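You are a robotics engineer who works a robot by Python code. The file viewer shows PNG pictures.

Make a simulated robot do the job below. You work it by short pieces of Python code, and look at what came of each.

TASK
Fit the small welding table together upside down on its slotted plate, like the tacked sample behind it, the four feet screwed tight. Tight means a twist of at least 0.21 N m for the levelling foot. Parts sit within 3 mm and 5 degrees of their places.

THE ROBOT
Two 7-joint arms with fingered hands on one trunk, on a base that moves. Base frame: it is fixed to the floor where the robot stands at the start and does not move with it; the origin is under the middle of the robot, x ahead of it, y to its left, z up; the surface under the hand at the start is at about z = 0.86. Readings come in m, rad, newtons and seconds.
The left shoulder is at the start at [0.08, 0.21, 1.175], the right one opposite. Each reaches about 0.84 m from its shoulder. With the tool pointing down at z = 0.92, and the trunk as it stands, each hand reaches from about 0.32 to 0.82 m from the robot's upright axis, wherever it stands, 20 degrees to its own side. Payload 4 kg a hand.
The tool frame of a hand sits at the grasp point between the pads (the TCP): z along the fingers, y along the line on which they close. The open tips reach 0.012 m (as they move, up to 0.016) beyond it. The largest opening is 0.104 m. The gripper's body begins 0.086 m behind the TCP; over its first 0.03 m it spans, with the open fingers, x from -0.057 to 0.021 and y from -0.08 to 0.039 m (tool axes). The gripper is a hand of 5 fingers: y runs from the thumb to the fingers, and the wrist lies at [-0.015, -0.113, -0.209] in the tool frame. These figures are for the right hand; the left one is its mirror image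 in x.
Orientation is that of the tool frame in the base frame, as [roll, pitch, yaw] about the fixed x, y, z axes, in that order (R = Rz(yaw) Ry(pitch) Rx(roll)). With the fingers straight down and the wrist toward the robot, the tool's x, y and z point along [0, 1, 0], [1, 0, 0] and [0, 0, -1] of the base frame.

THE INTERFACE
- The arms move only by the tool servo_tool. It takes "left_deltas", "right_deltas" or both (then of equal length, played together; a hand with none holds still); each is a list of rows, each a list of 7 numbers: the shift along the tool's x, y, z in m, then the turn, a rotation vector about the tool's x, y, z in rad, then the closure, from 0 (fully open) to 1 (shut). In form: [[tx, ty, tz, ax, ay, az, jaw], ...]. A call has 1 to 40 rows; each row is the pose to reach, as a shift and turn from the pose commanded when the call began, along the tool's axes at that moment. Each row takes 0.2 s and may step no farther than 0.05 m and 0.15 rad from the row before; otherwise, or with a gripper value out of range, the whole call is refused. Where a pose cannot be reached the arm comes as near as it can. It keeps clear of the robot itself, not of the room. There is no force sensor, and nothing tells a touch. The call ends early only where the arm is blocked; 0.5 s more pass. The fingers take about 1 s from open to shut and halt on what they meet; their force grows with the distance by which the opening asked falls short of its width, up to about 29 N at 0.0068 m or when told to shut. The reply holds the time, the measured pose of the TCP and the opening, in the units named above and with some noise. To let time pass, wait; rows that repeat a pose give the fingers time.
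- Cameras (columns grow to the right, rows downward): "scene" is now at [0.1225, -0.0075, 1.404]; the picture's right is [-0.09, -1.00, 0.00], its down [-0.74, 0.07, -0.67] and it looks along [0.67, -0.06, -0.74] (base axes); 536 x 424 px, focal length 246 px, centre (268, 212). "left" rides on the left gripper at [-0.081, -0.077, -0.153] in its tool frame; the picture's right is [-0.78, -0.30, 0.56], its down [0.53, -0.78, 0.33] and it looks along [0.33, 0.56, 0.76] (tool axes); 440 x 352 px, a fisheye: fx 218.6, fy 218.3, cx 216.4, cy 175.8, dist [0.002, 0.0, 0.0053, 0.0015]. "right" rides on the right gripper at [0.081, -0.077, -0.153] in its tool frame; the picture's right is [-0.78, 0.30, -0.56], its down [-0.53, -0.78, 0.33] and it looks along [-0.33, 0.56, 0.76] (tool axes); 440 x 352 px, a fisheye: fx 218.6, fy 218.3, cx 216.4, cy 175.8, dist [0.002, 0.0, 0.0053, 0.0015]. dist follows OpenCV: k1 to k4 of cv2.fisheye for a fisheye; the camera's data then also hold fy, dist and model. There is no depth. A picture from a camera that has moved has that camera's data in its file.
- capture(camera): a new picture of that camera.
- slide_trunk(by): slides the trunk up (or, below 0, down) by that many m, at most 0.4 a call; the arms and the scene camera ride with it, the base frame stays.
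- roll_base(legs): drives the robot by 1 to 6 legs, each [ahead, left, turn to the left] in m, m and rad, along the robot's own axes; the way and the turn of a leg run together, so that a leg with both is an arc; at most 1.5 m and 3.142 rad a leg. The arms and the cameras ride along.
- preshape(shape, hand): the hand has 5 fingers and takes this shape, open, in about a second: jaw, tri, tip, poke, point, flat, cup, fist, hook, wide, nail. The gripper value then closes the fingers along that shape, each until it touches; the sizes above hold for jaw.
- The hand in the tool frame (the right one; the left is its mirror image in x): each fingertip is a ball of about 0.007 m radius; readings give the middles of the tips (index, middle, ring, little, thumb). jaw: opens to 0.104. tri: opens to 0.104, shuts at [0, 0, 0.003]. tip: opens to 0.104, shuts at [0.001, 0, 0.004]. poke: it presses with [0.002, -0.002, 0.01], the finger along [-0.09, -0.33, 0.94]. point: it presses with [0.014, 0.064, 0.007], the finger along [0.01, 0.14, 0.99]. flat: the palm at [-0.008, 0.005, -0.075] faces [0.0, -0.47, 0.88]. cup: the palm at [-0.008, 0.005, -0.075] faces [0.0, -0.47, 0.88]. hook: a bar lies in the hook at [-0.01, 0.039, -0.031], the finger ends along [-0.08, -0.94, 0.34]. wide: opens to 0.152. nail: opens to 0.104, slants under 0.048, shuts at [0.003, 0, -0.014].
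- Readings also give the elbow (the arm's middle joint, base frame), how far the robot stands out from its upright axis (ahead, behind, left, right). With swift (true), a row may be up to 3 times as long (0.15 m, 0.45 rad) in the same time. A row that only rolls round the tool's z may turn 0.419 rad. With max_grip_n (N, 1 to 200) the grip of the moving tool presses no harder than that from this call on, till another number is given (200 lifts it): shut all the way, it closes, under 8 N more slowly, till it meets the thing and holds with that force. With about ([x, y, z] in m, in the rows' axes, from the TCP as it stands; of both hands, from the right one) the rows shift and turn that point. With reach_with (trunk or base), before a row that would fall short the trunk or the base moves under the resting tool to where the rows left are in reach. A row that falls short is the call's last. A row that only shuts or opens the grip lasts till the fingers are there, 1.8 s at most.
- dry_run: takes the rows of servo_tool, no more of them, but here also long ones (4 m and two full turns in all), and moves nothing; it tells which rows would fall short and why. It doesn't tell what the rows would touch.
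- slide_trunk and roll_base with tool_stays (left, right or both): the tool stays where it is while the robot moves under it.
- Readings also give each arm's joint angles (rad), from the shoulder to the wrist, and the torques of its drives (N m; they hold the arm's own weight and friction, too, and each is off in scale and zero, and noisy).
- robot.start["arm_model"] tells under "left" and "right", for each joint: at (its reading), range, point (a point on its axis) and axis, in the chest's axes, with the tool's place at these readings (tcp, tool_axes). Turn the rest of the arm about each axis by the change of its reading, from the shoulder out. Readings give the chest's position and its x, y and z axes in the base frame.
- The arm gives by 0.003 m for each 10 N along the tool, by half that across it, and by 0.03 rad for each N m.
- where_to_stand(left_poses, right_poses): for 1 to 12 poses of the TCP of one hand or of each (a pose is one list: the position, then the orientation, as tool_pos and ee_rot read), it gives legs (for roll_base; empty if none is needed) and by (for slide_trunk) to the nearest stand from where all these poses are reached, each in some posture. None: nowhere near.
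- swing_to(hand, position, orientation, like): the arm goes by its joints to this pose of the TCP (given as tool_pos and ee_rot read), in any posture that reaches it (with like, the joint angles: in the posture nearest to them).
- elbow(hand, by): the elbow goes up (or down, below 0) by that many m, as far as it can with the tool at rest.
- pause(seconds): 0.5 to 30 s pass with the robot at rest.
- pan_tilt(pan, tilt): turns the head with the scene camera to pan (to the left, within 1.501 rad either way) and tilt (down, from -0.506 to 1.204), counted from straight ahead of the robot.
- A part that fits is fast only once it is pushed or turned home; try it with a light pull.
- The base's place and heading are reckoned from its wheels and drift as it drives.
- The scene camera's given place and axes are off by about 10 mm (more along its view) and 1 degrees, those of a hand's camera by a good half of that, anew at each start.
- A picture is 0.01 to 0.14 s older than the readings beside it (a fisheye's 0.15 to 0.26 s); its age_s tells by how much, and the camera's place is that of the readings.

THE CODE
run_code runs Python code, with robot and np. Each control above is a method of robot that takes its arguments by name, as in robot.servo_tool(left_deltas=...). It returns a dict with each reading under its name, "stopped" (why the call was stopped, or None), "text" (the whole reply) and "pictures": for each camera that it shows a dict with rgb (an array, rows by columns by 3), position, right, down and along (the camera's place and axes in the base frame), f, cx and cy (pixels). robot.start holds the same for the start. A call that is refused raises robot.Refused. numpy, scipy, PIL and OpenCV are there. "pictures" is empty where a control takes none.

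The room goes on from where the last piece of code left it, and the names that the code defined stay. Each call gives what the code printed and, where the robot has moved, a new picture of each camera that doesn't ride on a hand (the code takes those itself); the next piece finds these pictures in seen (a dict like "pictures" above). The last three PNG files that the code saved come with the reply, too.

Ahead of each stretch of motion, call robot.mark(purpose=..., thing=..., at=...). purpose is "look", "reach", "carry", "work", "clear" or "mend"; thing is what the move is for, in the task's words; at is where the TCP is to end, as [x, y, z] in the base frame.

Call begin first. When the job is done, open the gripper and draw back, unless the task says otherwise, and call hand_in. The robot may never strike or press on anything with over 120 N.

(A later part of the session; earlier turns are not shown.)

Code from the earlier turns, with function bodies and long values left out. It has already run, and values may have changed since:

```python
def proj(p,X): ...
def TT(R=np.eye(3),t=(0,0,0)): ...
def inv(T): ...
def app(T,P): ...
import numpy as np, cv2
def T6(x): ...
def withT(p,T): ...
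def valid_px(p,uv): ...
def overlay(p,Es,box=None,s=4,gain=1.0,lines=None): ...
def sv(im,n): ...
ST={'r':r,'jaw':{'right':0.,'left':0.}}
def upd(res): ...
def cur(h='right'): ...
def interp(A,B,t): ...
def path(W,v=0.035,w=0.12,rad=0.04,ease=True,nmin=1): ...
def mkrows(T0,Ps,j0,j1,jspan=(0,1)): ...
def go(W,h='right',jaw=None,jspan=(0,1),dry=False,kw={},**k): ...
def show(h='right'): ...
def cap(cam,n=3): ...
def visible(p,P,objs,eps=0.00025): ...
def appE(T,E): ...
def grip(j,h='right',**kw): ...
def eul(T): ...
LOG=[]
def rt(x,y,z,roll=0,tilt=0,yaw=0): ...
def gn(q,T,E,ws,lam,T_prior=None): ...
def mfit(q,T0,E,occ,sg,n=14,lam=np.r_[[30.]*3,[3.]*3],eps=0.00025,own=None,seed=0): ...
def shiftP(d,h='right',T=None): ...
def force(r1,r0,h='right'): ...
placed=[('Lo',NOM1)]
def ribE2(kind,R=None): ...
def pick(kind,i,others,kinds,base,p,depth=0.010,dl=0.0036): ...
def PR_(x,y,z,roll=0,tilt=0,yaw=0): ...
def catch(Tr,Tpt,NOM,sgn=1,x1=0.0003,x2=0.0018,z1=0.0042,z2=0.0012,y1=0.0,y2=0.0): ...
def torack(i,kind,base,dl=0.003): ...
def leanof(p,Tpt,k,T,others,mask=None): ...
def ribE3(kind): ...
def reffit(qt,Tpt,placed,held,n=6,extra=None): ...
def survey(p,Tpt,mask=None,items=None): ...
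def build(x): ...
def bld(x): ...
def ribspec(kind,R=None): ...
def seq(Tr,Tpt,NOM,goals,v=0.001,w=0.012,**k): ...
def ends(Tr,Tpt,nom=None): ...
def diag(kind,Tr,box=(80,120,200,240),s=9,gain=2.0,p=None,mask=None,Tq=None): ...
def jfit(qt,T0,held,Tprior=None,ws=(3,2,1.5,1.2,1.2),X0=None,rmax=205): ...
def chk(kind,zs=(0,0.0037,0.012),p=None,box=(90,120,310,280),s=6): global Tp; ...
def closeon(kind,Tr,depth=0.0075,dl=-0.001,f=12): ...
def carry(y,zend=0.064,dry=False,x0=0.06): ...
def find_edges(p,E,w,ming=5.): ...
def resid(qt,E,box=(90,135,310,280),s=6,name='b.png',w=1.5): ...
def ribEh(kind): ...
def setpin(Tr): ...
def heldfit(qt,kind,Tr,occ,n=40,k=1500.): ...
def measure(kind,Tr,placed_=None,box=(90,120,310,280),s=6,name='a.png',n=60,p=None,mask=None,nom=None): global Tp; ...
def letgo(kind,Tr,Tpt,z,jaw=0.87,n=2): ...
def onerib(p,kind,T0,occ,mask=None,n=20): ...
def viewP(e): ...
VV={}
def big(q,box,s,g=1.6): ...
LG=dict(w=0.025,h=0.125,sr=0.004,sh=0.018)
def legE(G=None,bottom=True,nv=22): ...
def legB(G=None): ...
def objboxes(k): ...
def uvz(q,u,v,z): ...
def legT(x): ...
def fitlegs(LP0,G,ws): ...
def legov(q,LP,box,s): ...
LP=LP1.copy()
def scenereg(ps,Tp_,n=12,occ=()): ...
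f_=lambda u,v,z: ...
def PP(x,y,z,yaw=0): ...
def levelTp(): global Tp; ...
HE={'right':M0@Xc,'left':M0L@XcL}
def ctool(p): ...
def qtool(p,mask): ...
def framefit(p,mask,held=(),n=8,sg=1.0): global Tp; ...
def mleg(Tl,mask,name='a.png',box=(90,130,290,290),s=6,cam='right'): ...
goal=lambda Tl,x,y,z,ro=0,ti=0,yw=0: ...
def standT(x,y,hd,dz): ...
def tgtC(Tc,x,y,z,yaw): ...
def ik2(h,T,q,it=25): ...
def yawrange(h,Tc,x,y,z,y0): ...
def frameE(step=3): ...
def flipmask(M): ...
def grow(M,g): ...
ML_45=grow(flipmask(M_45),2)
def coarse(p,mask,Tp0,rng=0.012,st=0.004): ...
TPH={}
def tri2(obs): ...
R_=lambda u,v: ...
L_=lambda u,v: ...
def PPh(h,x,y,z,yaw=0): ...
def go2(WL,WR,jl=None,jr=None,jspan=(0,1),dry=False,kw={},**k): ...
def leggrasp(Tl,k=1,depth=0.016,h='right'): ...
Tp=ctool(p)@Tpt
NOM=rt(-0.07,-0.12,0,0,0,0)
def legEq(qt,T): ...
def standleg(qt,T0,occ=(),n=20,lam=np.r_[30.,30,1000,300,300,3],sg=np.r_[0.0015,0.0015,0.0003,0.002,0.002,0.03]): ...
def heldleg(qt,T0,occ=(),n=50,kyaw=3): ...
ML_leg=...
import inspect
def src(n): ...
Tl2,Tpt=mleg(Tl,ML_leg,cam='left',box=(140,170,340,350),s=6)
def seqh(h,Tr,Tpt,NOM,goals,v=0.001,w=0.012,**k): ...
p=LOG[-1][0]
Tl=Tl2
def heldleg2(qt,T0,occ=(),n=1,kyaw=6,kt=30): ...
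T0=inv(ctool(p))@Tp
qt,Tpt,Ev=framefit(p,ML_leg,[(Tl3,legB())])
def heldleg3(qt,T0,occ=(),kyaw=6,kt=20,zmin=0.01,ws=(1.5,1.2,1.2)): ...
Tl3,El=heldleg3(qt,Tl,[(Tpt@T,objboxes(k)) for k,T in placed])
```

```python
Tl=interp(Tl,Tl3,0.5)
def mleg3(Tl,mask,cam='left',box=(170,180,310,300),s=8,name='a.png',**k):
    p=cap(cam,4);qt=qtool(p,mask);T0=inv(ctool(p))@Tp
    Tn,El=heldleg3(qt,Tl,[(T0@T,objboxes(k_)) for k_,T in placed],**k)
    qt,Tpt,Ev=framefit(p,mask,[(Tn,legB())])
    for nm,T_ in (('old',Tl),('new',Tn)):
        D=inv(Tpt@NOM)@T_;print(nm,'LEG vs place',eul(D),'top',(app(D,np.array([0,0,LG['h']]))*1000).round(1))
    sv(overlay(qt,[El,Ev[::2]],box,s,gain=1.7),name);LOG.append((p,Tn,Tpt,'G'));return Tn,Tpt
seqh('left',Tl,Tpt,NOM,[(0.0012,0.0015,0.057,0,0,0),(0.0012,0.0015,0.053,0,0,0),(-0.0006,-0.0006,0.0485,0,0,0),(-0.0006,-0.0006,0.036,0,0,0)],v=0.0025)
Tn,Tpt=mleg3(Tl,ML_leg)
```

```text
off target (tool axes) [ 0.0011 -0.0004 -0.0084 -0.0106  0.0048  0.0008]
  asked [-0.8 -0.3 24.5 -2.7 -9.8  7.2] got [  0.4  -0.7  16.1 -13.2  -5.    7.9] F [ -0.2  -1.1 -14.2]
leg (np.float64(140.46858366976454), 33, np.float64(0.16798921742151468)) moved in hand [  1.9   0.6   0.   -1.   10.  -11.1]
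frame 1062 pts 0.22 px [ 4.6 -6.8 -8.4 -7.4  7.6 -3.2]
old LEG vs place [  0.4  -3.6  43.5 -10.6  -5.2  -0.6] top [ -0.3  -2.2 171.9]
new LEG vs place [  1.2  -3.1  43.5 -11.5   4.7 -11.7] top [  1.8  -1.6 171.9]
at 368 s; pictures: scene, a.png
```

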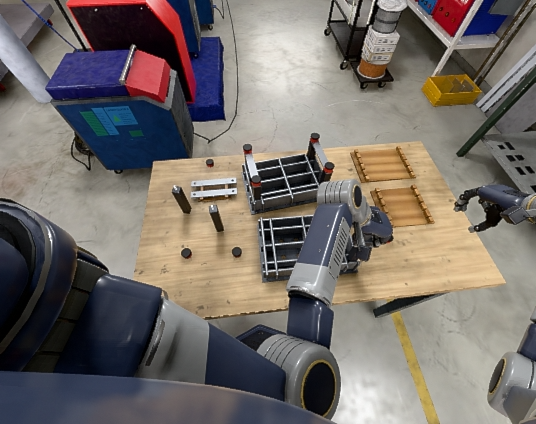

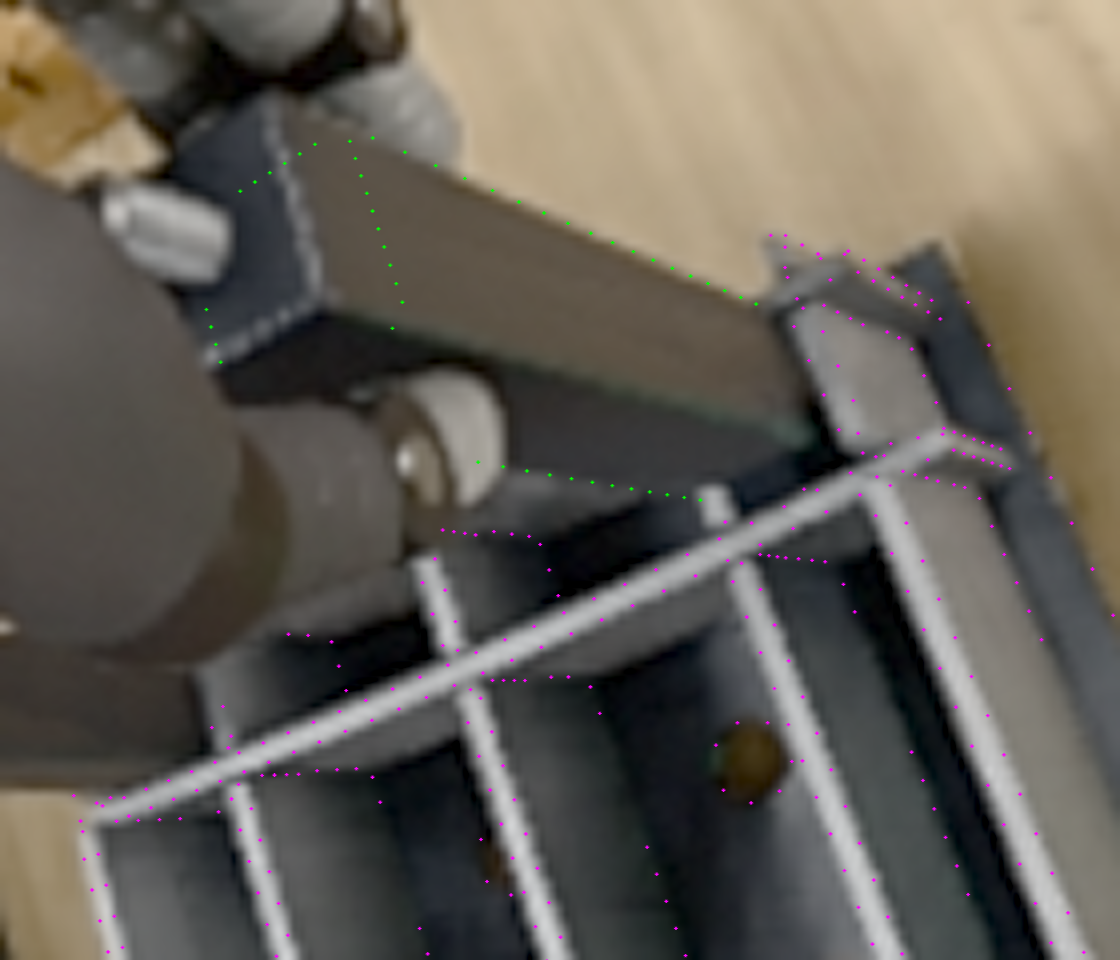

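```python
p=LOG[-1][0];qt=qtool(p,ML_leg)
T0=Tl@TT(t=(0,0,0.012))
occ=[(Tpt@T,objboxes(k)) for k,T in placed]
def heldleg4(qt,T0,occ=(),zmin=0.01,lam=np.r_[60.,60,60,10,10,4],sg=np.r_[0.001,0.001,0.001,0.008,0.008,0.02],n=30):
    c=app(inv(T0),np.array([0,0,0.003]));E0_=legEq(qt,T0);E0_=E0_[E0_[:,2]>zmin];E=E0_.copy();E[:,:3]-=c;B=legB()-np.r_[c,c]
    T,v,s=mfit(qt,T0@TT(t=c),E,list(occ),sg,n=n,own=B,lam=lam)
    T=T@TT(t=-c);print('leg',s,'moved in hand',eul(TT(t=-c)@inv(T0)@T@TT(t=c)));return T,appE(T,E0_)[v]
Tn,El=heldleg4(qt,T0,occ)
D=inv(Tpt@NOM)@Tn;print('LEG vs place',eul(D),'top',(app(D,np.array([0,0,LG['h']]))*1000).round(1))
sv(overlay(qt,[appE(Tn,legEq(qt,Tn)),El],(175,180,295,260),10,gain=2),'a.png')
print(ST['r']['left_fingertips'],ST['r']['left_gripper_width'])
ft=np.array(ST['r']['left_fingertips']);print((app(inv(cur('left')),ft)*1000).round(1))
```

```text
leg 45 pts 0.17 px score 195 moved in hand [  1.5   1.2   2.2  -9.5   2.7 -17.2]
LEG vs place [  1.5  -3.2  57.6 -20.   -2.7 -17.9] top [  1.2  -0.6 186. ]
[[-0.0092, 0.0148, 0.0041], [0.0083, 0.0163, 0.0029], [0.0258, -0.0045, -0.0659], [0.0377, -0.0062, -0.07], [0.0008, -0.0183, 0.0032]] 0.0194
[[ 935.9  -72.4 1020.7]
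 [ 918.8  -68.3 1021.9]
 [ 898.2  -87.1 1090.4]
 [ 886.2  -87.  1094.5]
 [ 921.  -103.7 1021.1]]
at 368 s; pictures: a.png
```

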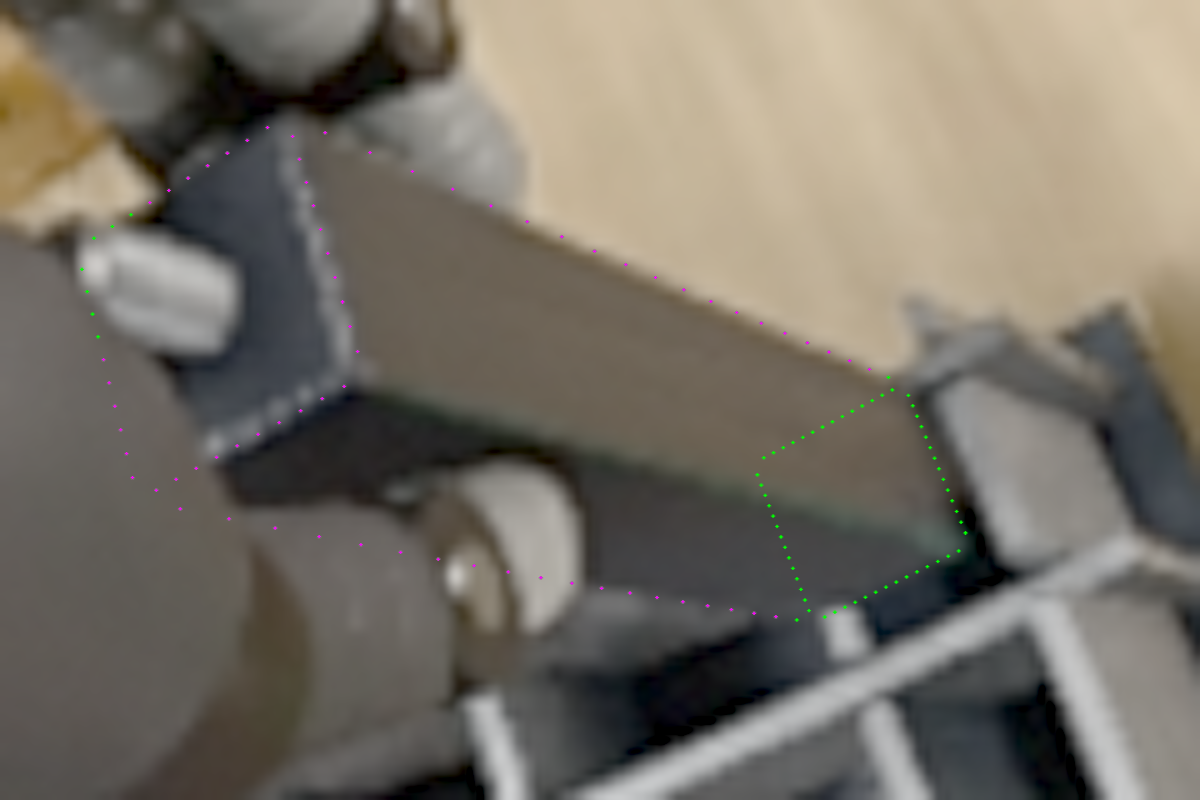

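```python
import dis,io,contextlib
for f in (cur,upd,go):
    s=io.StringIO()
    with contextlib.redirect_stdout(s): dis.dis(f)
    L=[l.split()[-1] if '(' in l else '' for l in s.getvalue().splitlines()]
    print(f.__name__,' '.join(x.strip('()') for x in L if x))
print(ST.keys()); print(ST['r']['text'][:1500])
```

```text
cur NULL ST 'r' h
upd 'right_tool_pos' res L1 res ST 'r' res NULL|self 'stopped' L2 NULL 'STOPPED:' res 'stopped' res
go NULL W list L1 W L2 W W NULL h T0 ST 'jaw' h jaw L3 j0 L4 jaw j1 NULL T0 NULL T0 W + k j1 jspan rows dry L5 robot dry_run  h '_deltas' + rows 'text' NULL robot servo_tool  h '_deltas' + rows kw j1 ST 'jaw' h NULL NULL W -1 NULL h @ e np NULL|self e None 3 NULL|self 0.002 bool(> L6 np NULL|self e 3 None NULL|self 0.02 bool(> L7 NULL axes)' e res
dict_keys(['r', 'jaw'])
time: 368.0
left_tool_pos: [0.928, -0.0681, 1.0228]
left_ee_rot: [3.129, -0.003, 2.99]
left_gripper_width: 0.0194
left_shape: tri
left_fingertips: [[-0.0092, 0.0148, 0.0041], [0.0083, 0.0163, 0.0029], [0.0258, -0.0045, -0.0659], [0.0377, -0.0062, -0.07], [0.0008, -0.0183, 0.0032]]
left_joint angles: [1.742, -0.892, -1.719, 1.356, -0.279, -1.251, -1.176]
left_joint torques: [0.25, -6.0, -0.85, 1.2, -0.23, -0.19, -0.05]
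left_elbow: [1.1445, -0.3512, 1.2256]
right_tool_pos: [0.9516, 0.1821, 1.0791]
right_ee_rot: [3.141, -0.009, -1.75]
right_gripper_width: 0.0422
right_shape: tri
right_fingertips: [[0.0082, 0.0291, 0.0039], [-0.0077, 0.0289, 0.0043], [-0.0248, -0.0071, -0.0551], [-0.0367, -0.0089, -0.0611], [0.0008, -0.0304, 0.0034]]
right_joint angles: [0.939, 0.707, -0.663, 1.335, 0.815, -1.37, -0.613]
right_joint torques: [0.29, 11.55, 0.95, 6.23, 0.58, 0.73, 0.01]
right_elbow: [1.2634, -0.019, 1.176]
left joints allow a turn about the tool's z of: [0.175, -2.269]
trunk travel left (down, up): [-0.789, 0.051]
robot x, y, heading: [1.215, -0.4272, 2.578]
stands out: [0.616, 0.27, 0.291, 0.479]
chest position: [1.2171, -0.4213, 1.4143]
chest axes: [[-0.8455, 0.5341, -0.001], [-0.5341, -0.8455, 0.001], [-0.0003, 0.0014, 1.0]]
head pan, tilt: [0.298, 1.019]
at 368 s; pictures: none, as the robot has not moved
```

```python
def goC(W,C,h,jaw=None,jspan=(0,1),kw={},**k):
    j0=ST['jaw'][h];j1=j0 if jaw is None else jaw
    rows=mkrows(C,path([C]+W,**k),j0,j1,jspan);res=upd(robot.servo_tool(**{h+'_deltas':rows},**kw));ST['jaw'][h]=j1
    print('off target',eul(inv(W[-1])@cur(h)));return res
A=cur('left');C=A@inv(T6(np.array([0.0011,-0.0004,-0.0084,-0.0106,0.0048,0.0008])))
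Tl=Tn.copy()
G=A@Tpt@NOM@rt(0.0012,0.0012,0.0615,0,0,0)@inv(Tl)
robot.mark(purpose='mend',thing='leg',at=list(G[:3,3]))
r0=ST['r']
goC([shiftP((0,0,0.003),'left',A),G],C,'left',v=0.004,w=0.02,rad=0.001)
print(force(ST['r'],r0,'left'))
Tn,Tpt=mleg3(Tl,ML_leg,box=(170,170,310,290))
```

```text
off target [ 0.1  0.3  1.1 -2.  -0.2  5.6]
[-0.4  1.7 14.9]
leg (np.float64(192.52102373036283), 43, np.float64(0.1550558821174877)) moved in hand [-0.7 -0.2  0.   6.4  6.1  7.8]
frame 1095 pts 0.22 px [ 4.9 -5.3 -7.3 -7.5  6.7 -3.2]
old LEG vs place [ 2.   2.5 61.4 -1.9  1.8 -4.1] top [  2.2   2.8 189.8]
new LEG vs place [ 0.7  3.  61.5  4.5  7.9  3.7] top [  1.7   2.4 189.8]
at 370 s; pictures: scene, a.png
```

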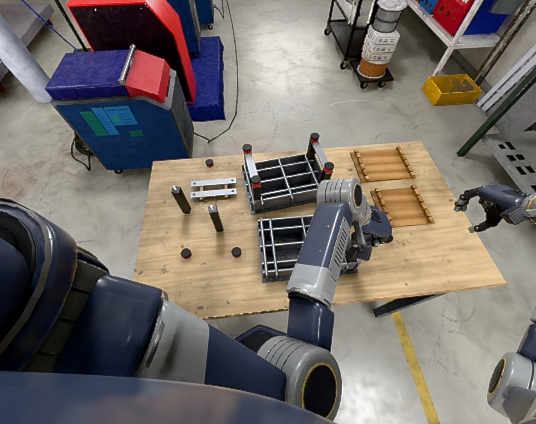

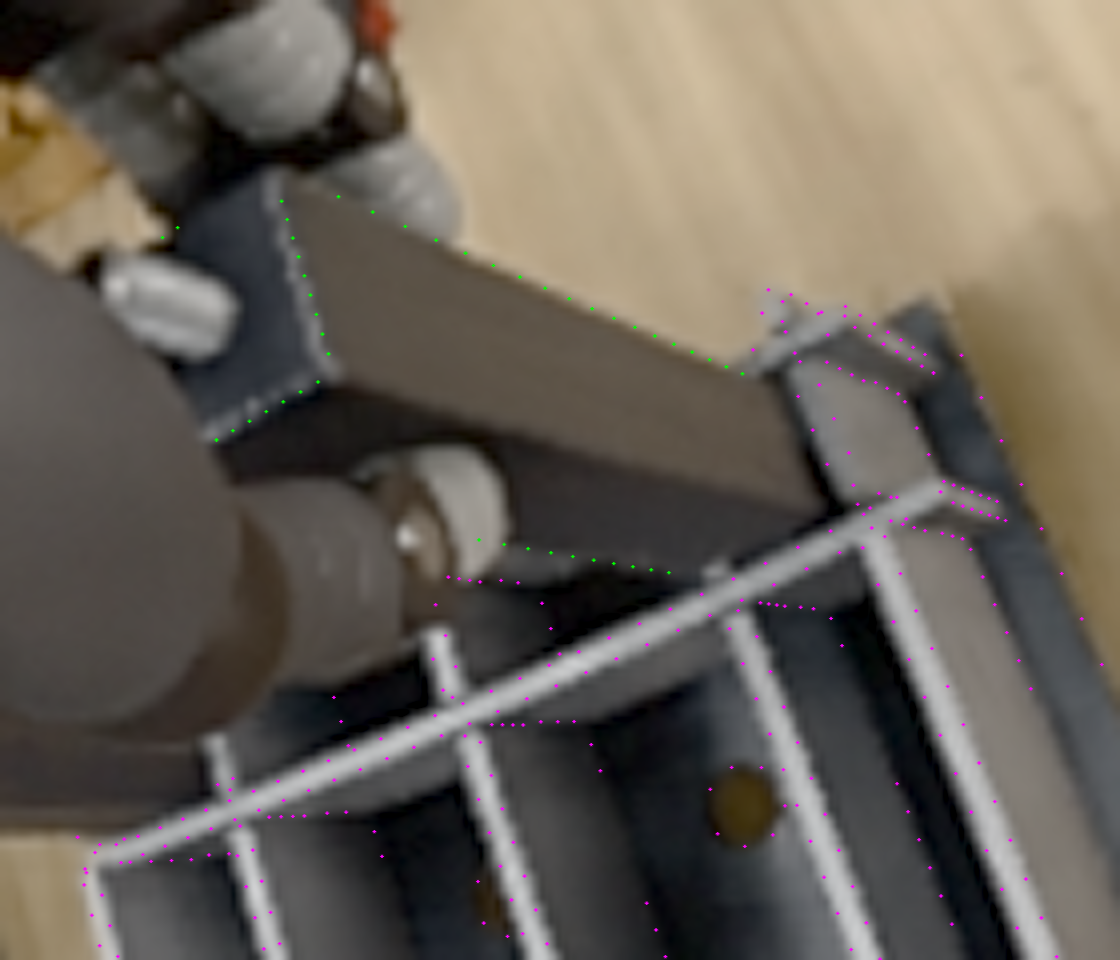

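```python
Tl=interp(Tl,Tn,0.6)
robot.mark(purpose='carry',thing='leg',at=list(goal(Tl,0,0,0)[:3,3]))
seqh('left',Tl,Tpt,NOM,[(0.0012,0.0022,0.0505,0,0,0)],v=0.003)
Tn,Tpt=mleg3(Tl,ML_leg,box=(170,170,310,290))
```

```text
asked [-0.7  0.5 10.9 -2.2  5.4  0.5] got [-1.4 -0.6 11.2  0.   0.   0. ] F [ 0.6 -0.1 -0.7]
leg (np.float64(140.97276043721212), 41, np.float64(0.4110838572509798)) moved in hand [ 0.3 -1.1  0.  13.6  9.5 22.7]
frame 1051 pts 0.21 px [ 4.  -6.  -8.6 -6.4  6.7 -2.9]
old LEG vs place [ 1.1  3.3 50.9  2.5  5.2 -0. ] top [  1.8   2.9 179.3]
new LEG vs place [ 0.5  3.5 50.9 16.3 14.6 22.6] top [  2.4   1.5 179.3]
at 371 s; pictures: scene, a.png
```

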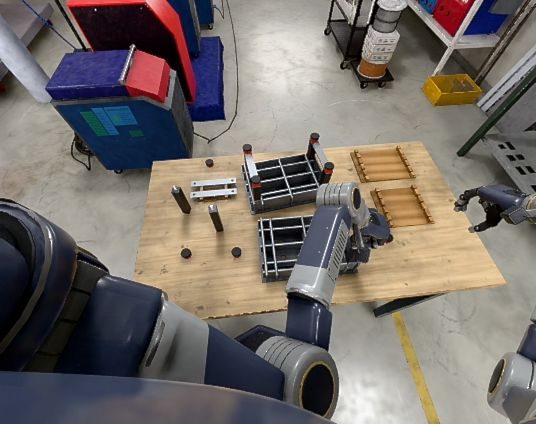

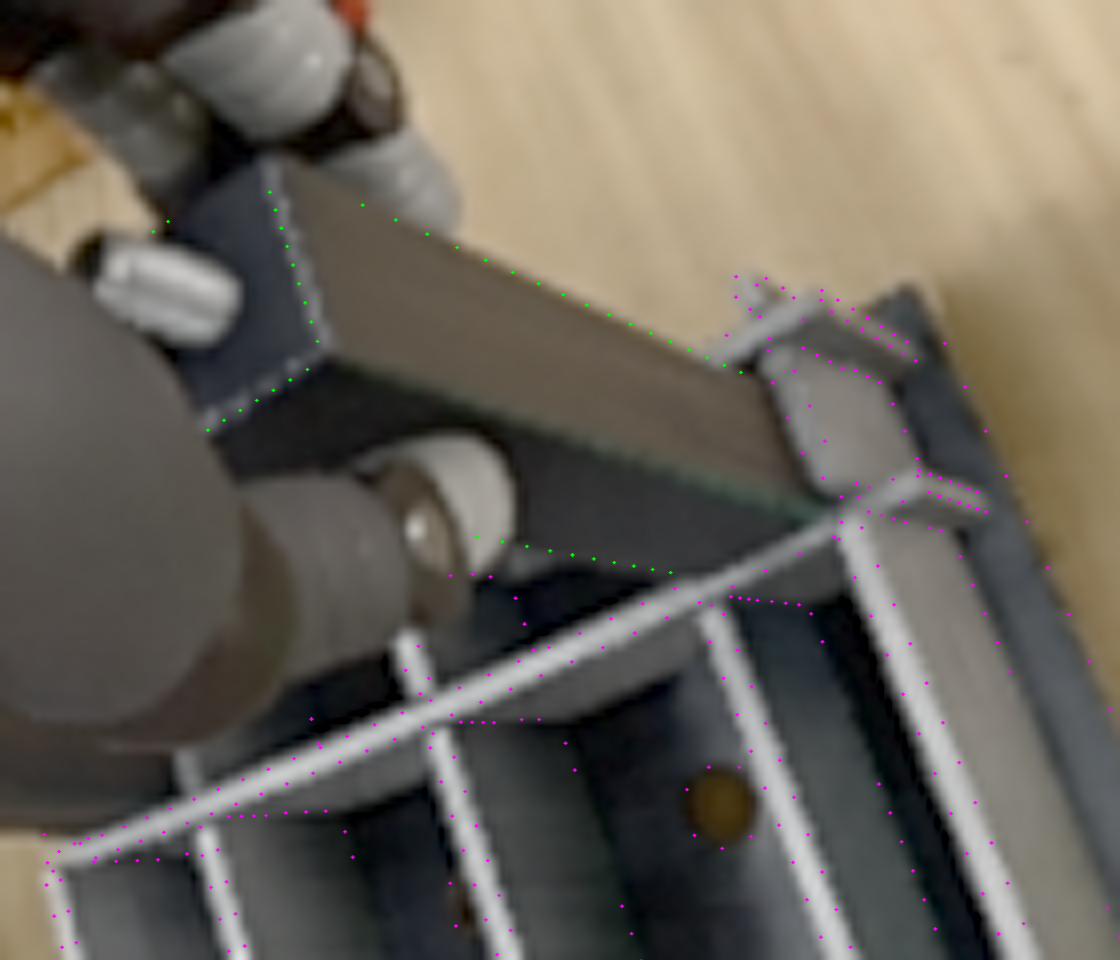

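```python
Tl=interp(Tl,Tn,0.3)
def seqr(h,Tr,Tpt,NOM,goals,jaws=None,kw={}):
    """one row per goal"""
    r0=ST['r'];A=cur(h);W=[A@Tpt@NOM@rt(*g_)@inv(Tr) for g_ in goals];j=ST['jaw'][h]
    rows=mkrows(A,W,j,j)
    if jaws is not None:
        for r_,j_ in zip(rows,jaws): r_[6]=j_
        ST['jaw'][h]=jaws[-1]
    upd(robot.servo_tool(**{h+'_deltas':rows},**kw));ST['C']=W[-1]
    print('  asked',eul(inv(A)@W[-1]),'got',eul(inv(A)@cur(h)),'F',force(ST['r'],r0,h))
g=[(0,0.0012,0.0507),(-0.0008,-0.0008,0.0505),(-0.0010,-0.0012,0.050),(-0.001,-0.0012,0.048),(-0.001,-0.0012,0.0455),(-0.001,-0.0012,0.043),(-0.001,-0.001,0.0405),(-0.001,-0.001,0.039)]
seqr('left',Tl,Tpt,NOM,g)
Tn,Tpt=mleg3(Tl,ML_leg,box=(170,170,310,290))
```

```text
asked [-3.   3.7 11.8 -6.9  7.9  6.7] got [-3.3  4.  11.4 -6.2 11.   7. ] F [ 0.3 -0.7 -0.2]
leg (np.float64(167.1931943768531), 37, np.float64(0.12720653333907792)) moved in hand [-0.2 -0.4  0.  18.1 -5.3 26.4]
frame 995 pts 0.22 px [  3.5  -5.5 -10.5  -6.2   7.6  -2.7]
old LEG vs place [-1.  -1.3 40.6  0.9 -4.3 -2.7] top [ -1.6  -1.4 169. ]
new LEG vs place [-0.8  0.1 40.7 18.9 -9.6 23.8] top [ -1.9  -2.4 169. ]
at 373 s; pictures: scene, a.png
```

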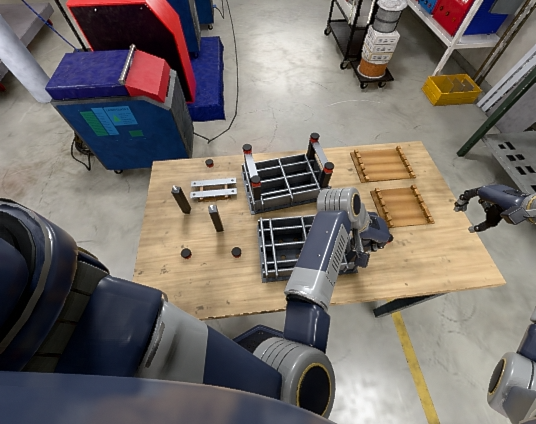

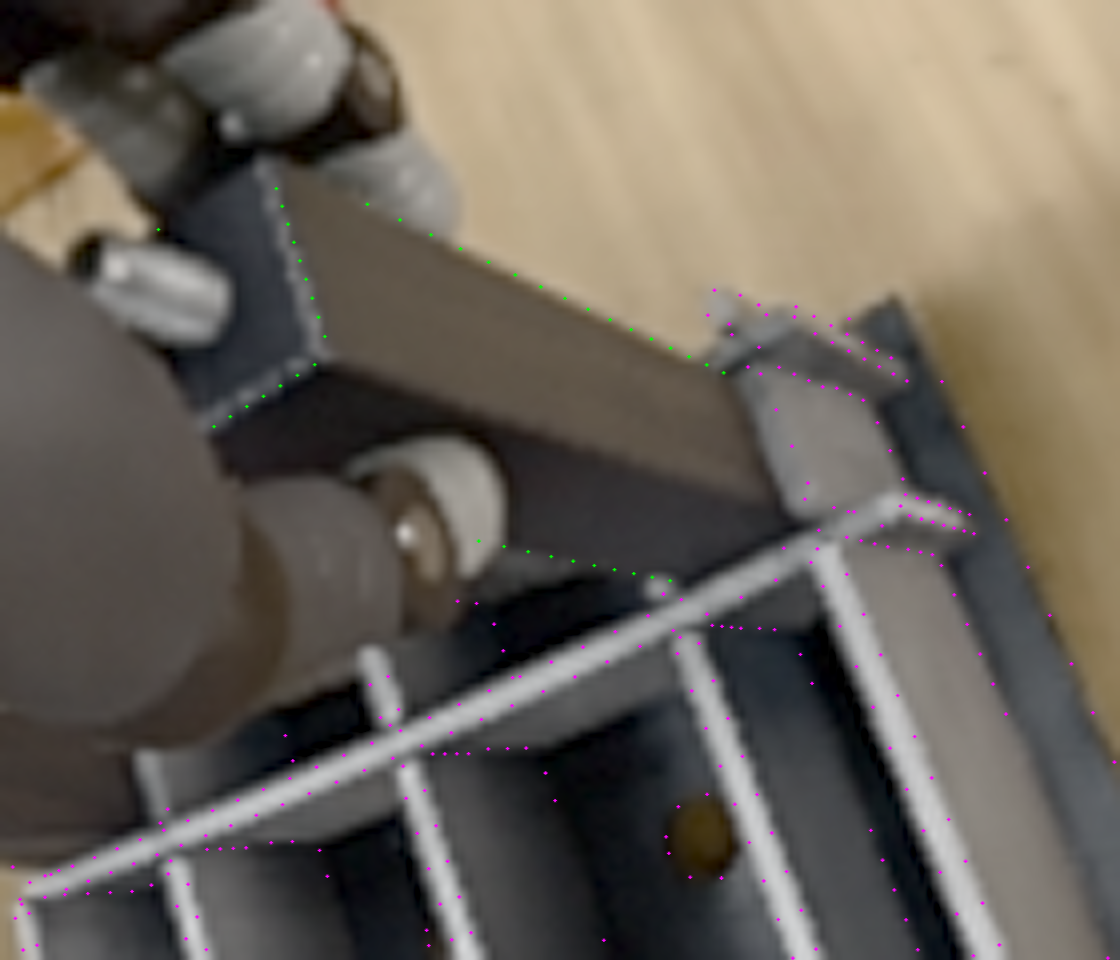

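```python
Tl=interp(Tl,Tn,0.5)
zs=[0.037,0.032,0.026,0.020,0.014,0.009,0.005,0.002,0.0]
g=[(-0.0003,0.0,z) for z in zs]
seqr('left',Tl,Tpt,NOM,g)
Tn,Tpt=mleg3(Tl,ML_leg,box=(150,170,310,290),s=7,zmin=0.055)
```

```text
asked [  0.5  -1.5  40.6 -10.   -7.   10.3] got [  2.    0.   36.9 -19.1  -3.    9.9] F [ 0.6 -1.9 -9. ]
leg (np.float64(107.94516619566019), 24, np.float64(0.13414307621814214)) moved in hand [ 0.5 -1.   0.  13.8 -5.4  5.6]
frame 833 pts 0.21 px [ 4.9 -6.4 -6.9 -5.6  6.6 -3.2]
old LEG vs place [-0.5 -1.1  2.7 -9.8 -5.   2.2] top [ -1.1   0.1 131.1]
new LEG vs place [  0.6  -0.8   2.8   4.  -10.3   7.8] top [ -0.8  -1.3 131.2]
at 375 s; pictures: scene, a.png
```

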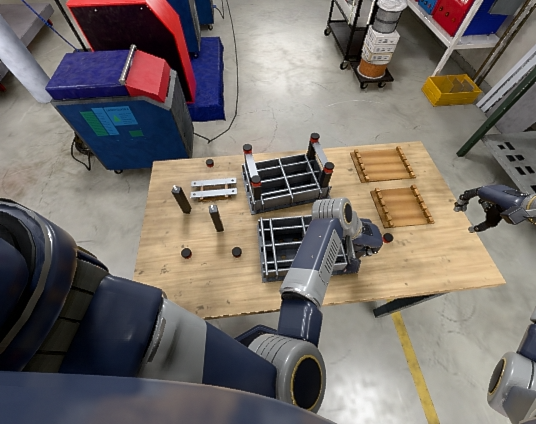

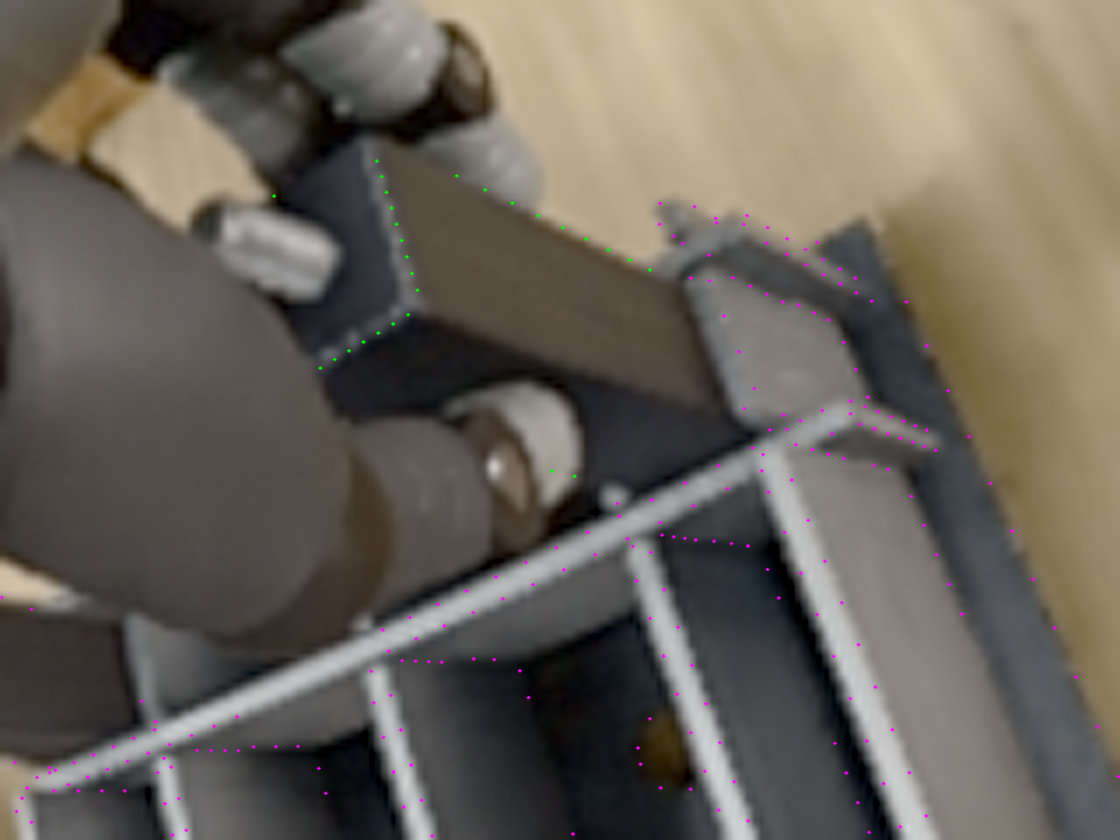

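```python
def release(h,C,G,jaw,W,n=2,hold=(0.8,0.7),jaw2=None,**k):
    """from commanded pose C ease to G, open, then follow W, all in one call"""
    j0=ST['jaw'][h]
    Ps=[interp(C,G,(i+1)/n) for i in range(n)];js=[j0]*n
    for j in list(hold)+[jaw,jaw]: Ps.append(G);js.append(j)
    if W:
        Q=path([G]+W,**k);Ps+=Q;js+=list(np.linspace(jaw,jaw if jaw2 is None else jaw2,len(Q)))
    rows=mkrows(C,Ps,j0,j0)
    for r_,j in zip(rows,js): r_[6]=float(j)
    return rows,js[-1]
def run(h,rows,dry=False,**kw):
    if dry: print(len(rows),robot.dry_run(**{h+'_deltas':rows})['text'][:300]);return
    upd(robot.servo_tool(**{h+'_deltas':rows},**kw));ST['jaw'][h]=rows[-1][6]
print(LP)
A=cur('left');C=ST['C']
Tleg=TPH['left']@legT(LP[2])
for k in range(4): print(k,eul(inv(TPH['left'])@leggrasp(Tleg,k,h='left')))
print(eul(inv(TPH['left'])@A), ST['jaw'])
```

```text
[[ 0.0877 -0.1813  0.19  ]
 [-0.0642  0.2835  0.8674]
 [ 0.0991  0.2782  0.1072]
 [ 0.1838  0.3917 -0.4434]]
0 [  100.2   278.8   111.4     0.   3141.6 -1463.6]
1 [  98.4  279.3  111.4    0.  3141.6  107.2]
2 [   97.9   277.6   111.4     0.  -3141.6  1678. ]
3 [   99.7   277.    111.4     0.   3141.6 -3034.4]
[  -61.3  -126.8   100.5    17.3 -3134.9 -3124. ] {'right': 0.58, 'left': 1.0}
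at 375 s; pictures: none, as the robot has not moved
```

```python
Ga=shiftP((0,0,0.066),'left',leggrasp(Tleg,3,h='left'))
up=shiftP((0,0,0.085),'left',A)
rows,_=release('left',C,shiftP((0,0,-0.001),'left',A),0.58,[up,Ga],n=1,hold=(0.68,),jaw2=0.56,v=0.035,w=0.12,rad=0.02)
run('left',rows,dry=True)
robot.mark(purpose='clear',thing='leg',at=list(up[:3,3]))
n0=4
# opening and rising in one call, then the reach
rows,_=release('left',C,shiftP((0,0,-0.001),'left',A),0.58,[shiftP((0,0,0.068),'left',A)],n=1,hold=(0.68,),v=0.025,w=0.12,rad=0.02)
run('left',rows)
pa=cap('left',3)
show('left')
placed.append(('G',NOM.copy()))
qt=qtool(pa,ML_45);T0=inv(ctool(pa))@Tp
qt,Tpt,Ev=framefit(pa,ML_45)
Ts,El=standleg(qt,Tpt@NOM,[(Tpt@T,objboxes(k)) for k,T in placed[:-1]],lam=np.r_[300.,300,10,30,30,3],sg=np.r_[0.0005,0.0005,0.002,0.005,0.005,0.03])
print(eul(inv(Tpt@NOM)@Ts))
sv(overlay(qt,[El,Ev[::2]],(170,190,330,310),7,gain=1.7),'a.png')
```

```text
21 left hand would fall short: row 12, 13, 14, 15, 16, 17, 18, 19, 20, 21 (row 12: joint 1 at its end (1 is at the shoulder); short by 0.016 m and 0.0 rad; another posture of the arm reaches the last pose; with reach_with the robot looks for a place from which the rows are in reach)
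left fingertips at 
left P: [ -64.5 -128.6  164.7] rpy [  0.52  -1.47 -88.84] open 43.8 q [ 1.72 -0.9  -1.72  1.4  -0.28 -1.28 -1.18] tau [  1.1 -11.1  -3.8   3.7   0.7   0.1   0. ] elbow [-0.33  0.11  0.36] t 378.3
frame 1032 pts 0.22 px [ 4.8 -5.8 -5.2 -6.   7.8 -1.5]
leg 44 pts 0.21 px score 195 [ -0.6   1.2   6.5 -10.6 -13.9   9.8]
[ -0.6   1.2   6.5 -10.6 -13.9   9.8]
at 378 s; pictures: scene, a.png
```

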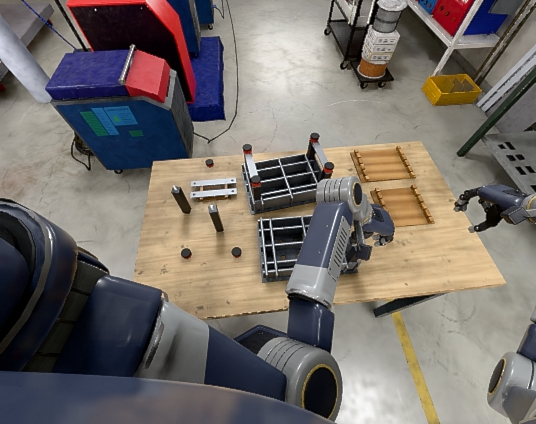

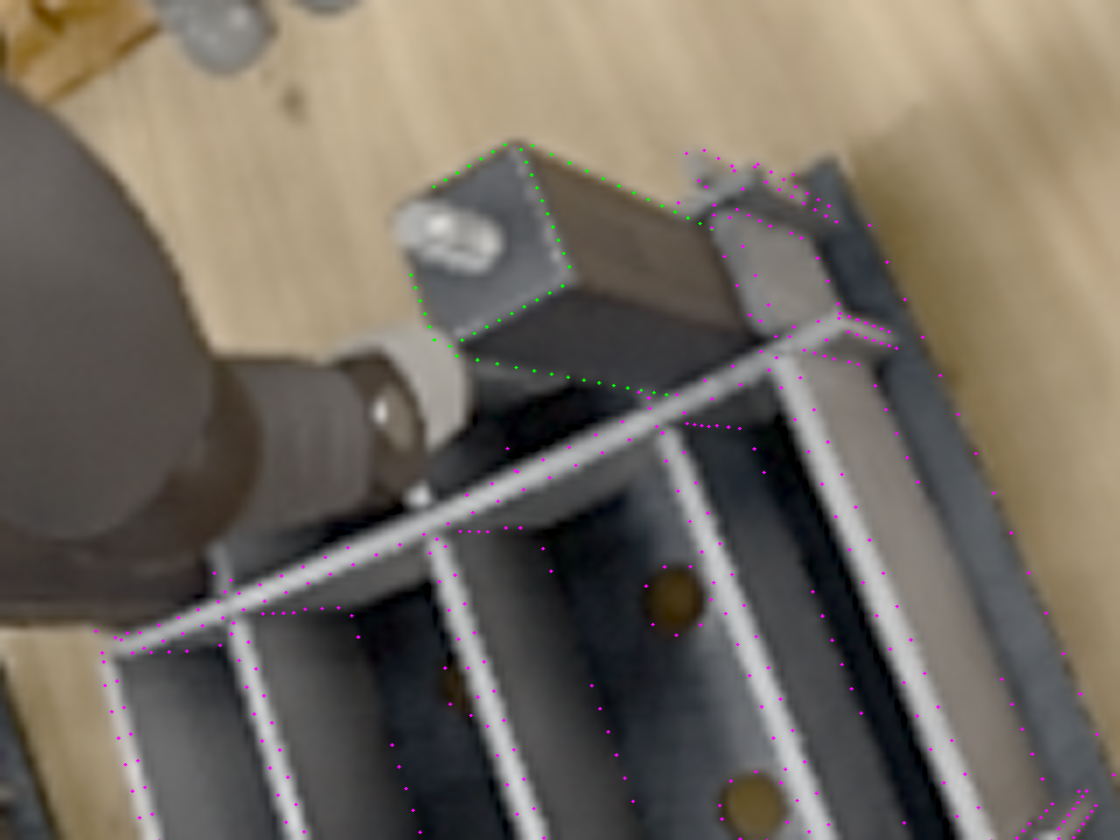

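```python
A=cur('left');VV['left378']=(pa,Tpt)
for k in (0,3):
    Ga=shiftP((0,0,0.066),'left',leggrasp(Tleg,k,h='left'))
    Gg=leggrasp(Tleg,k,h='left')
    Wd=[shiftP((0,0.03,0.02),'left',A),Ga,Gg]
    print(k,go(Wd,'left',dry=True)[:400])
    yw=0 if k==0 else -np.pi/2
    print(k,go(Wd+[Ga,PPh('left',0.07,0.12,0.182,yw),PPh('left',0.07,0.12,0.115,yw)],'left',dry=True,v=0.048,w=0.145)[:400])
for j in robot.start['arm_model']['left']['joints'] if 'joints' in robot.start['arm_model']['left'] else [robot.start['arm_model']['left']]: print(j)
print(type(list(VV.values())[0]))
```

```text
0 every row is in reach
left fingertips at the last pose, as now bent (base frame): [[0.675, -0.427, 0.974], [0.673, -0.445, 0.974], [0.708, -0.464, 1.033], [0.708, -0.476, 1.04], [0.732, -0.44, 0.975]]
0 every row is in reach
left fingertips at the last pose, as now bent (base frame): [[0.733, -0.273, 0.978], [0.729, -0.291, 0.978], [0.762, -0.313, 1.036], [0.761, -0.325, 1.043], [0.789, -0.292, 0.978]]
3 left hand would fall short: row 6, 7, 8, 9, 10, 11, 12, 13, 14, 15, 16 (row 6: joint 1 at its end (1 is at the shoulder); short by 0.012 m and 0.0 rad; another posture of the arm reaches the last pose; with reach_with the robot looks for a place from which the rows are in reach)
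left fingertips at the last pose, as now bent (base frame): [[0.714, -0.409, 0.974], [0.696, -0.407, 0.974], [0.678, -0.
3 left hand would fall short: row 5, 6, 7, 8, 9, 10, 11, 12, 13, 14, 15, 16, 17 (row 5: joint 1 at its end (1 is at the shoulder); short by 0.035 m and 0.0 rad; another posture of the arm reaches the last pose; with reach_with the robot looks for a place from which the rows are in reach)
left fingertips at the last pose, as now bent (base frame): [[0.773, -0.261, 0.977], [0.755, -0.257, 0.977], [0.7
{'at': [1.36432, 1.46398, -0.90303, 1.4652, 1.36048, -1.56888, -0.00611], 'range': [[-1.8675, 1.8675], [-1.15192, 2.16421], [-2.56563, 2.56563], [0.03491, 2.56563], [-2.86234, 2.86234], [-2.00713, 2.00713], [-3.00197, 3.00197]], 'point': [[0.077, 0.2093, 0.0704], [0.0772, 0.2094, 0.0004], [0.0956, 0.297, -0.0091], [0.1228, 0.5033, -0.0436], [0.197, 0.4843, 0.0177], [0.3597, 0.4856, 0.1407], [0.402, 0.4857, 0.0849]], 'axis': [[-0.0024, -0.0005, 1.0], [0.9787, -0.205, 0.0022], [-0.2041, -0.9732, 0.1056], [0.5908, -0.2085, -0.7795], [-0.7978, -0.0064, -0.6029], [0.0053, -1.0, 0.0036], [-0.6045, -0.0004, 0.7966]], 'slides': [False, False, False, False, False, False, False], 'tcp': [0.4739, 0.4707, -0.0682], 'tool_axes': [[-0.0005, 1.0, 0.0001], [1.0, 0.0005, 0.0033], [0.0033, 0.0001, -1.0]]}
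<class 'dict'>
at 378 s; pictures: scene
```

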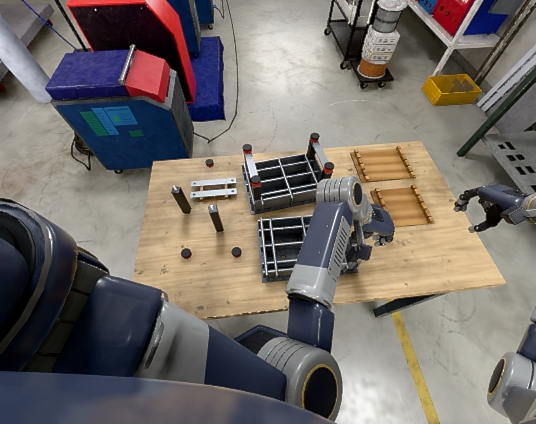

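```python
del VV['left378']
Gg=leggrasp(Tleg,0,h='left');Ga=shiftP((0,0,0.064),'left',Gg)
robot.mark(purpose='reach',thing='leg',at=list(Gg[:3,3]))
go([shiftP((0.003,0.03,0.02),'left',A),shiftP((-0.01,-0.03,0.012),'left',Ga),Ga],'left',jaw=0.56,v=0.035,w=0.12,rad=0.03)
show('left')
p=cap('left',4);pb=p
Tp=TPH['left'].copy()
Tp=coarse(p,ML_45,Tp)
qt,Tpt,Ev=framefit(p,ML_45)
Ts,El=standleg(qt,Tpt@legT(LP[2]))
print('leg3 in P',eul(inv(Tpt)@Ts))
Els=[appE(Tpt@T,legEq(qt,Tpt@T)) for k,T in placed if k=='G']
sv(overlay(qt,[El,Ev[::2]]+Els,(150,100,400,330),5,gain=1.3),'a.png')
sv(cv2.resize(p['rgb'],None,fx=2.5,fy=2.5,interpolation=cv2.INTER_CUBIC),'b.png')
```

```text
left P: [ 94.5 275.7 171.6] rpy [-0.11 -0.15  6.35] open 45.3 q [ 1.86 -0.49 -1.37  2.   -0.39 -1.22 -0.17] tau [ 0.2 -3.6 -2.   5.7  0.1  0.8  0. ] elbow [-0.29  0.19  0.28] t 382.4
coarse 933 193 0.31
frame 468 pts 0.16 px [-3.7 -0.9 -7.6  0.8  0.5 -1. ]
leg 86 pts 0.25 px score 397 [-0.6 -2.1  0.1 -1.2 -1.5 20.7]
leg3 in P [ 98.7 276.   -3.9  -1.2  -1.5 127.9]
at 382 s; pictures: scene, a.png, b.png
```

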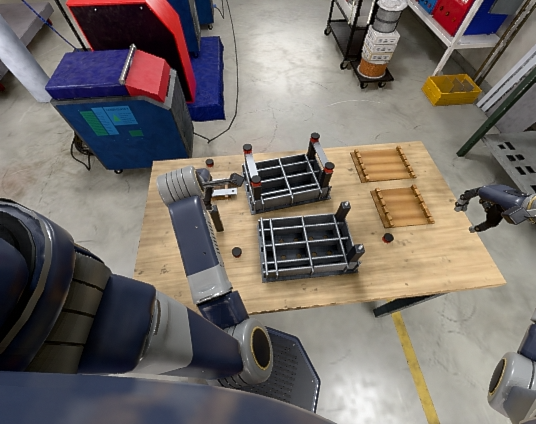

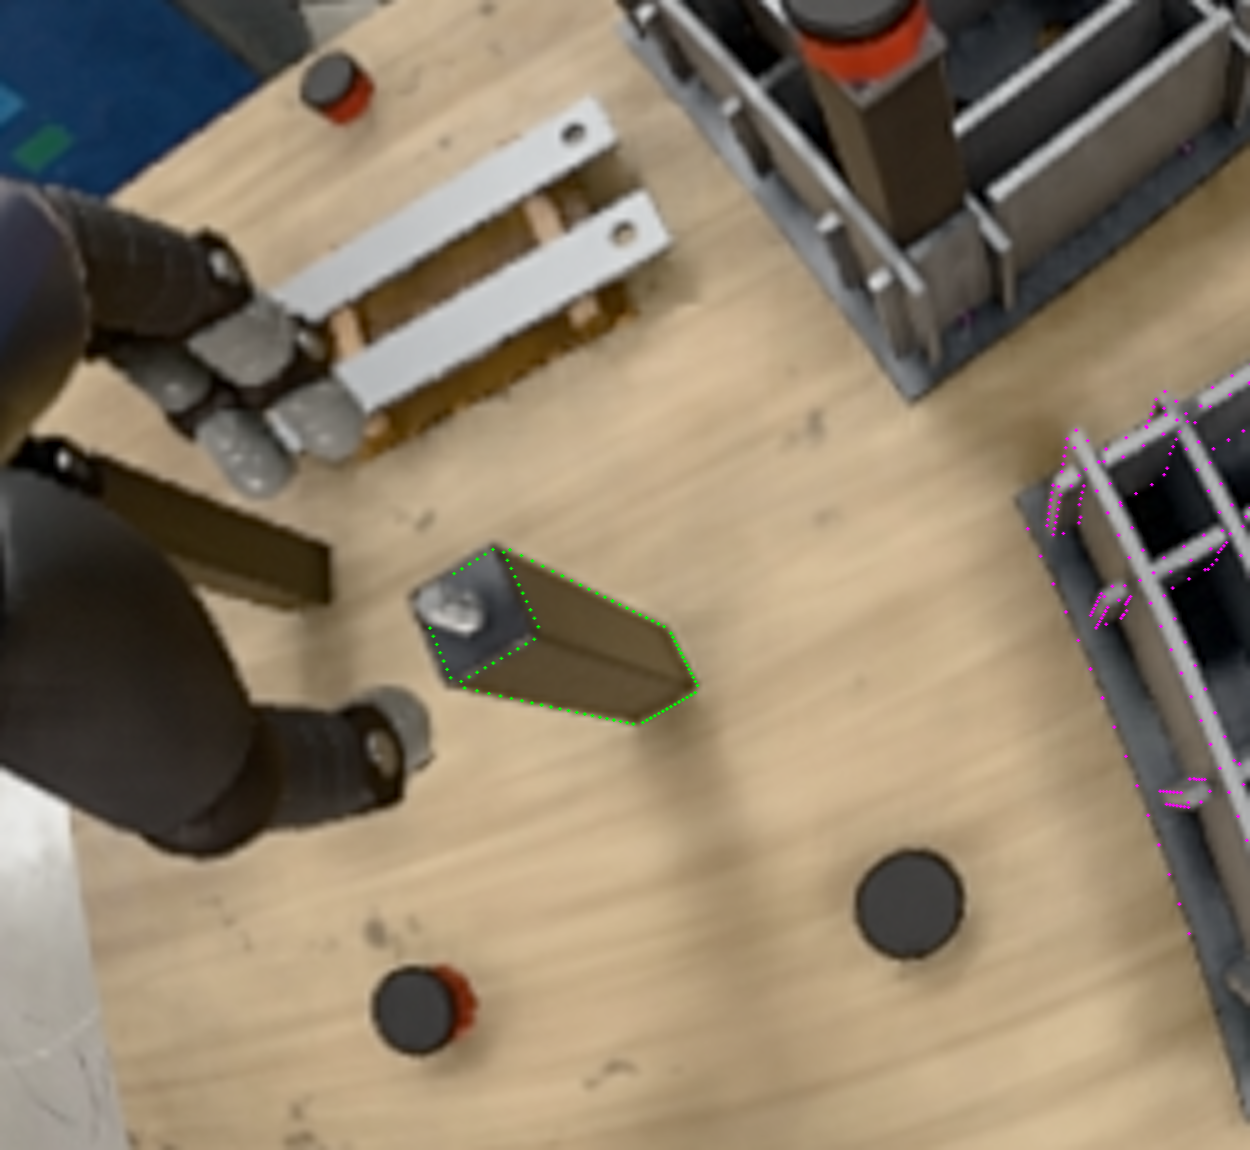

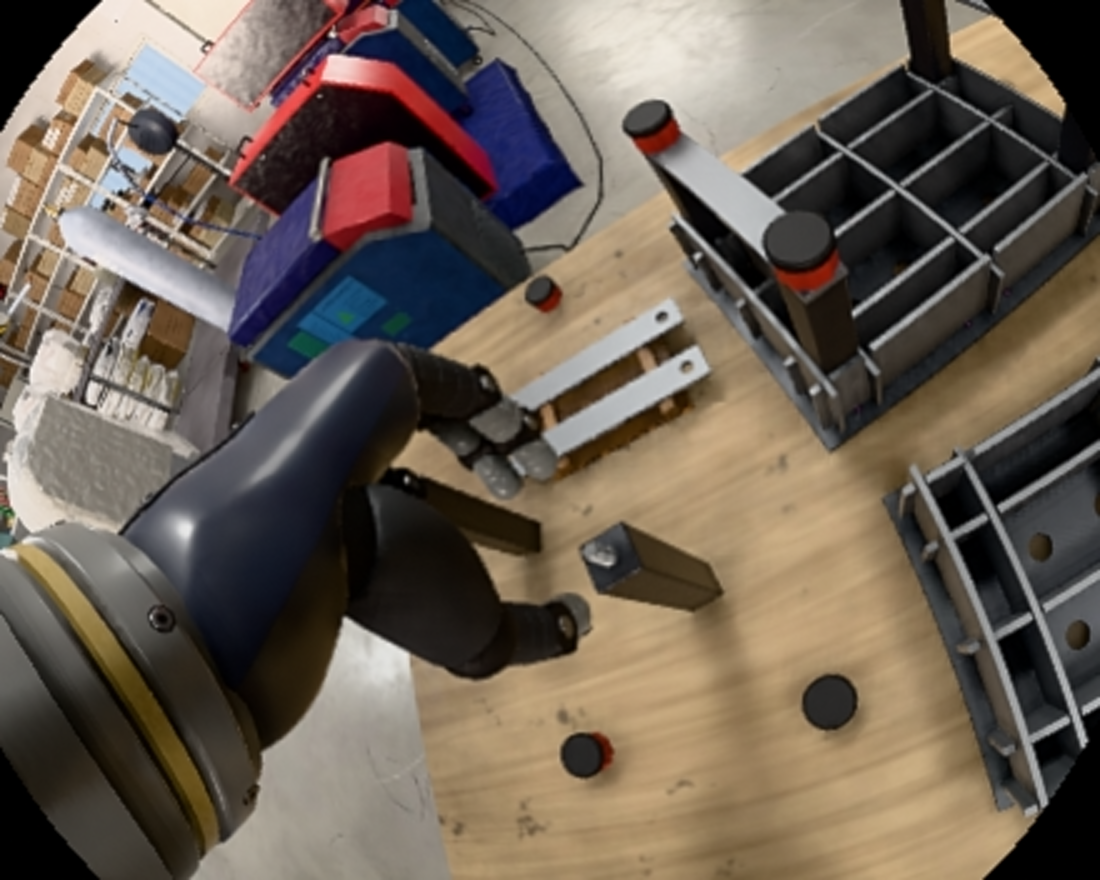

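```python
def regview(name,p,Tpt): VV[name]=withT(p,inv(Tpt)@HE[p['cam']])
regview('left382',p,Tpt)
A=cur('left');Gg=A@leggrasp(Ts,0,depth=0.018,h='left');Tw=A@Ts
robot.mark(purpose='reach',thing='leg',at=list(Gg[:3,3]))
go([shiftP((0,0,0.03),'left',Gg),Gg],'left',jaw=0.64,v=0.02,rad=0.01)
r=grip(1.0,'left',max_grip_n=12)
show('left');print(np.array(ST['r']['left_fingertips'])*1000)
p=cap('left',4);qt=qtool(p,ML_leg)
Tl,El=standleg(qt,inv(cur('left'))@Tw,lam=np.r_[30.,30,1000,10,10,3],sg=np.r_[0.0015,0.0015,0.0003,0.01,0.01,0.03])
print('leg in tool',eul(Tl),'in P',eul(inv(Tp)@cur('left')@Tl))
sv(overlay(qt,[El],(170,170,310,290),7,gain=1.5),'a.png')
```

```text
left P: [ 94.4 275.1 103.1] rpy [0.11 0.03 7.33] open 21.1 q [ 1.56 -0.34 -1.13  1.82 -0.33 -1.02  0.04] tau [ 0.5 -0.8 -1.4  6.6 -0.1  0.7  0.1] elbow [-0.32  0.24  0.26] t 385.6
[[ -9.6  15.6   3.9]
 [  9.3  17.    4.8]
 [ 24.8  -6.5 -60.2]
 [ 35.8  -7.1 -66.1]
 [  0.4 -19.4   3. ]]
leg 73 pts 0.20 px score 335 [-0.2  1.2  0.2 -4.2 -5.2 -2. ]
leg in tool [    0.4    -0.5   114.8     4.1  3136.5 -1567.2] in P [ 97.2 276.5  -4.3  -2.9  -4.9 125.2]
at 386 s; pictures: scene, a.png
```

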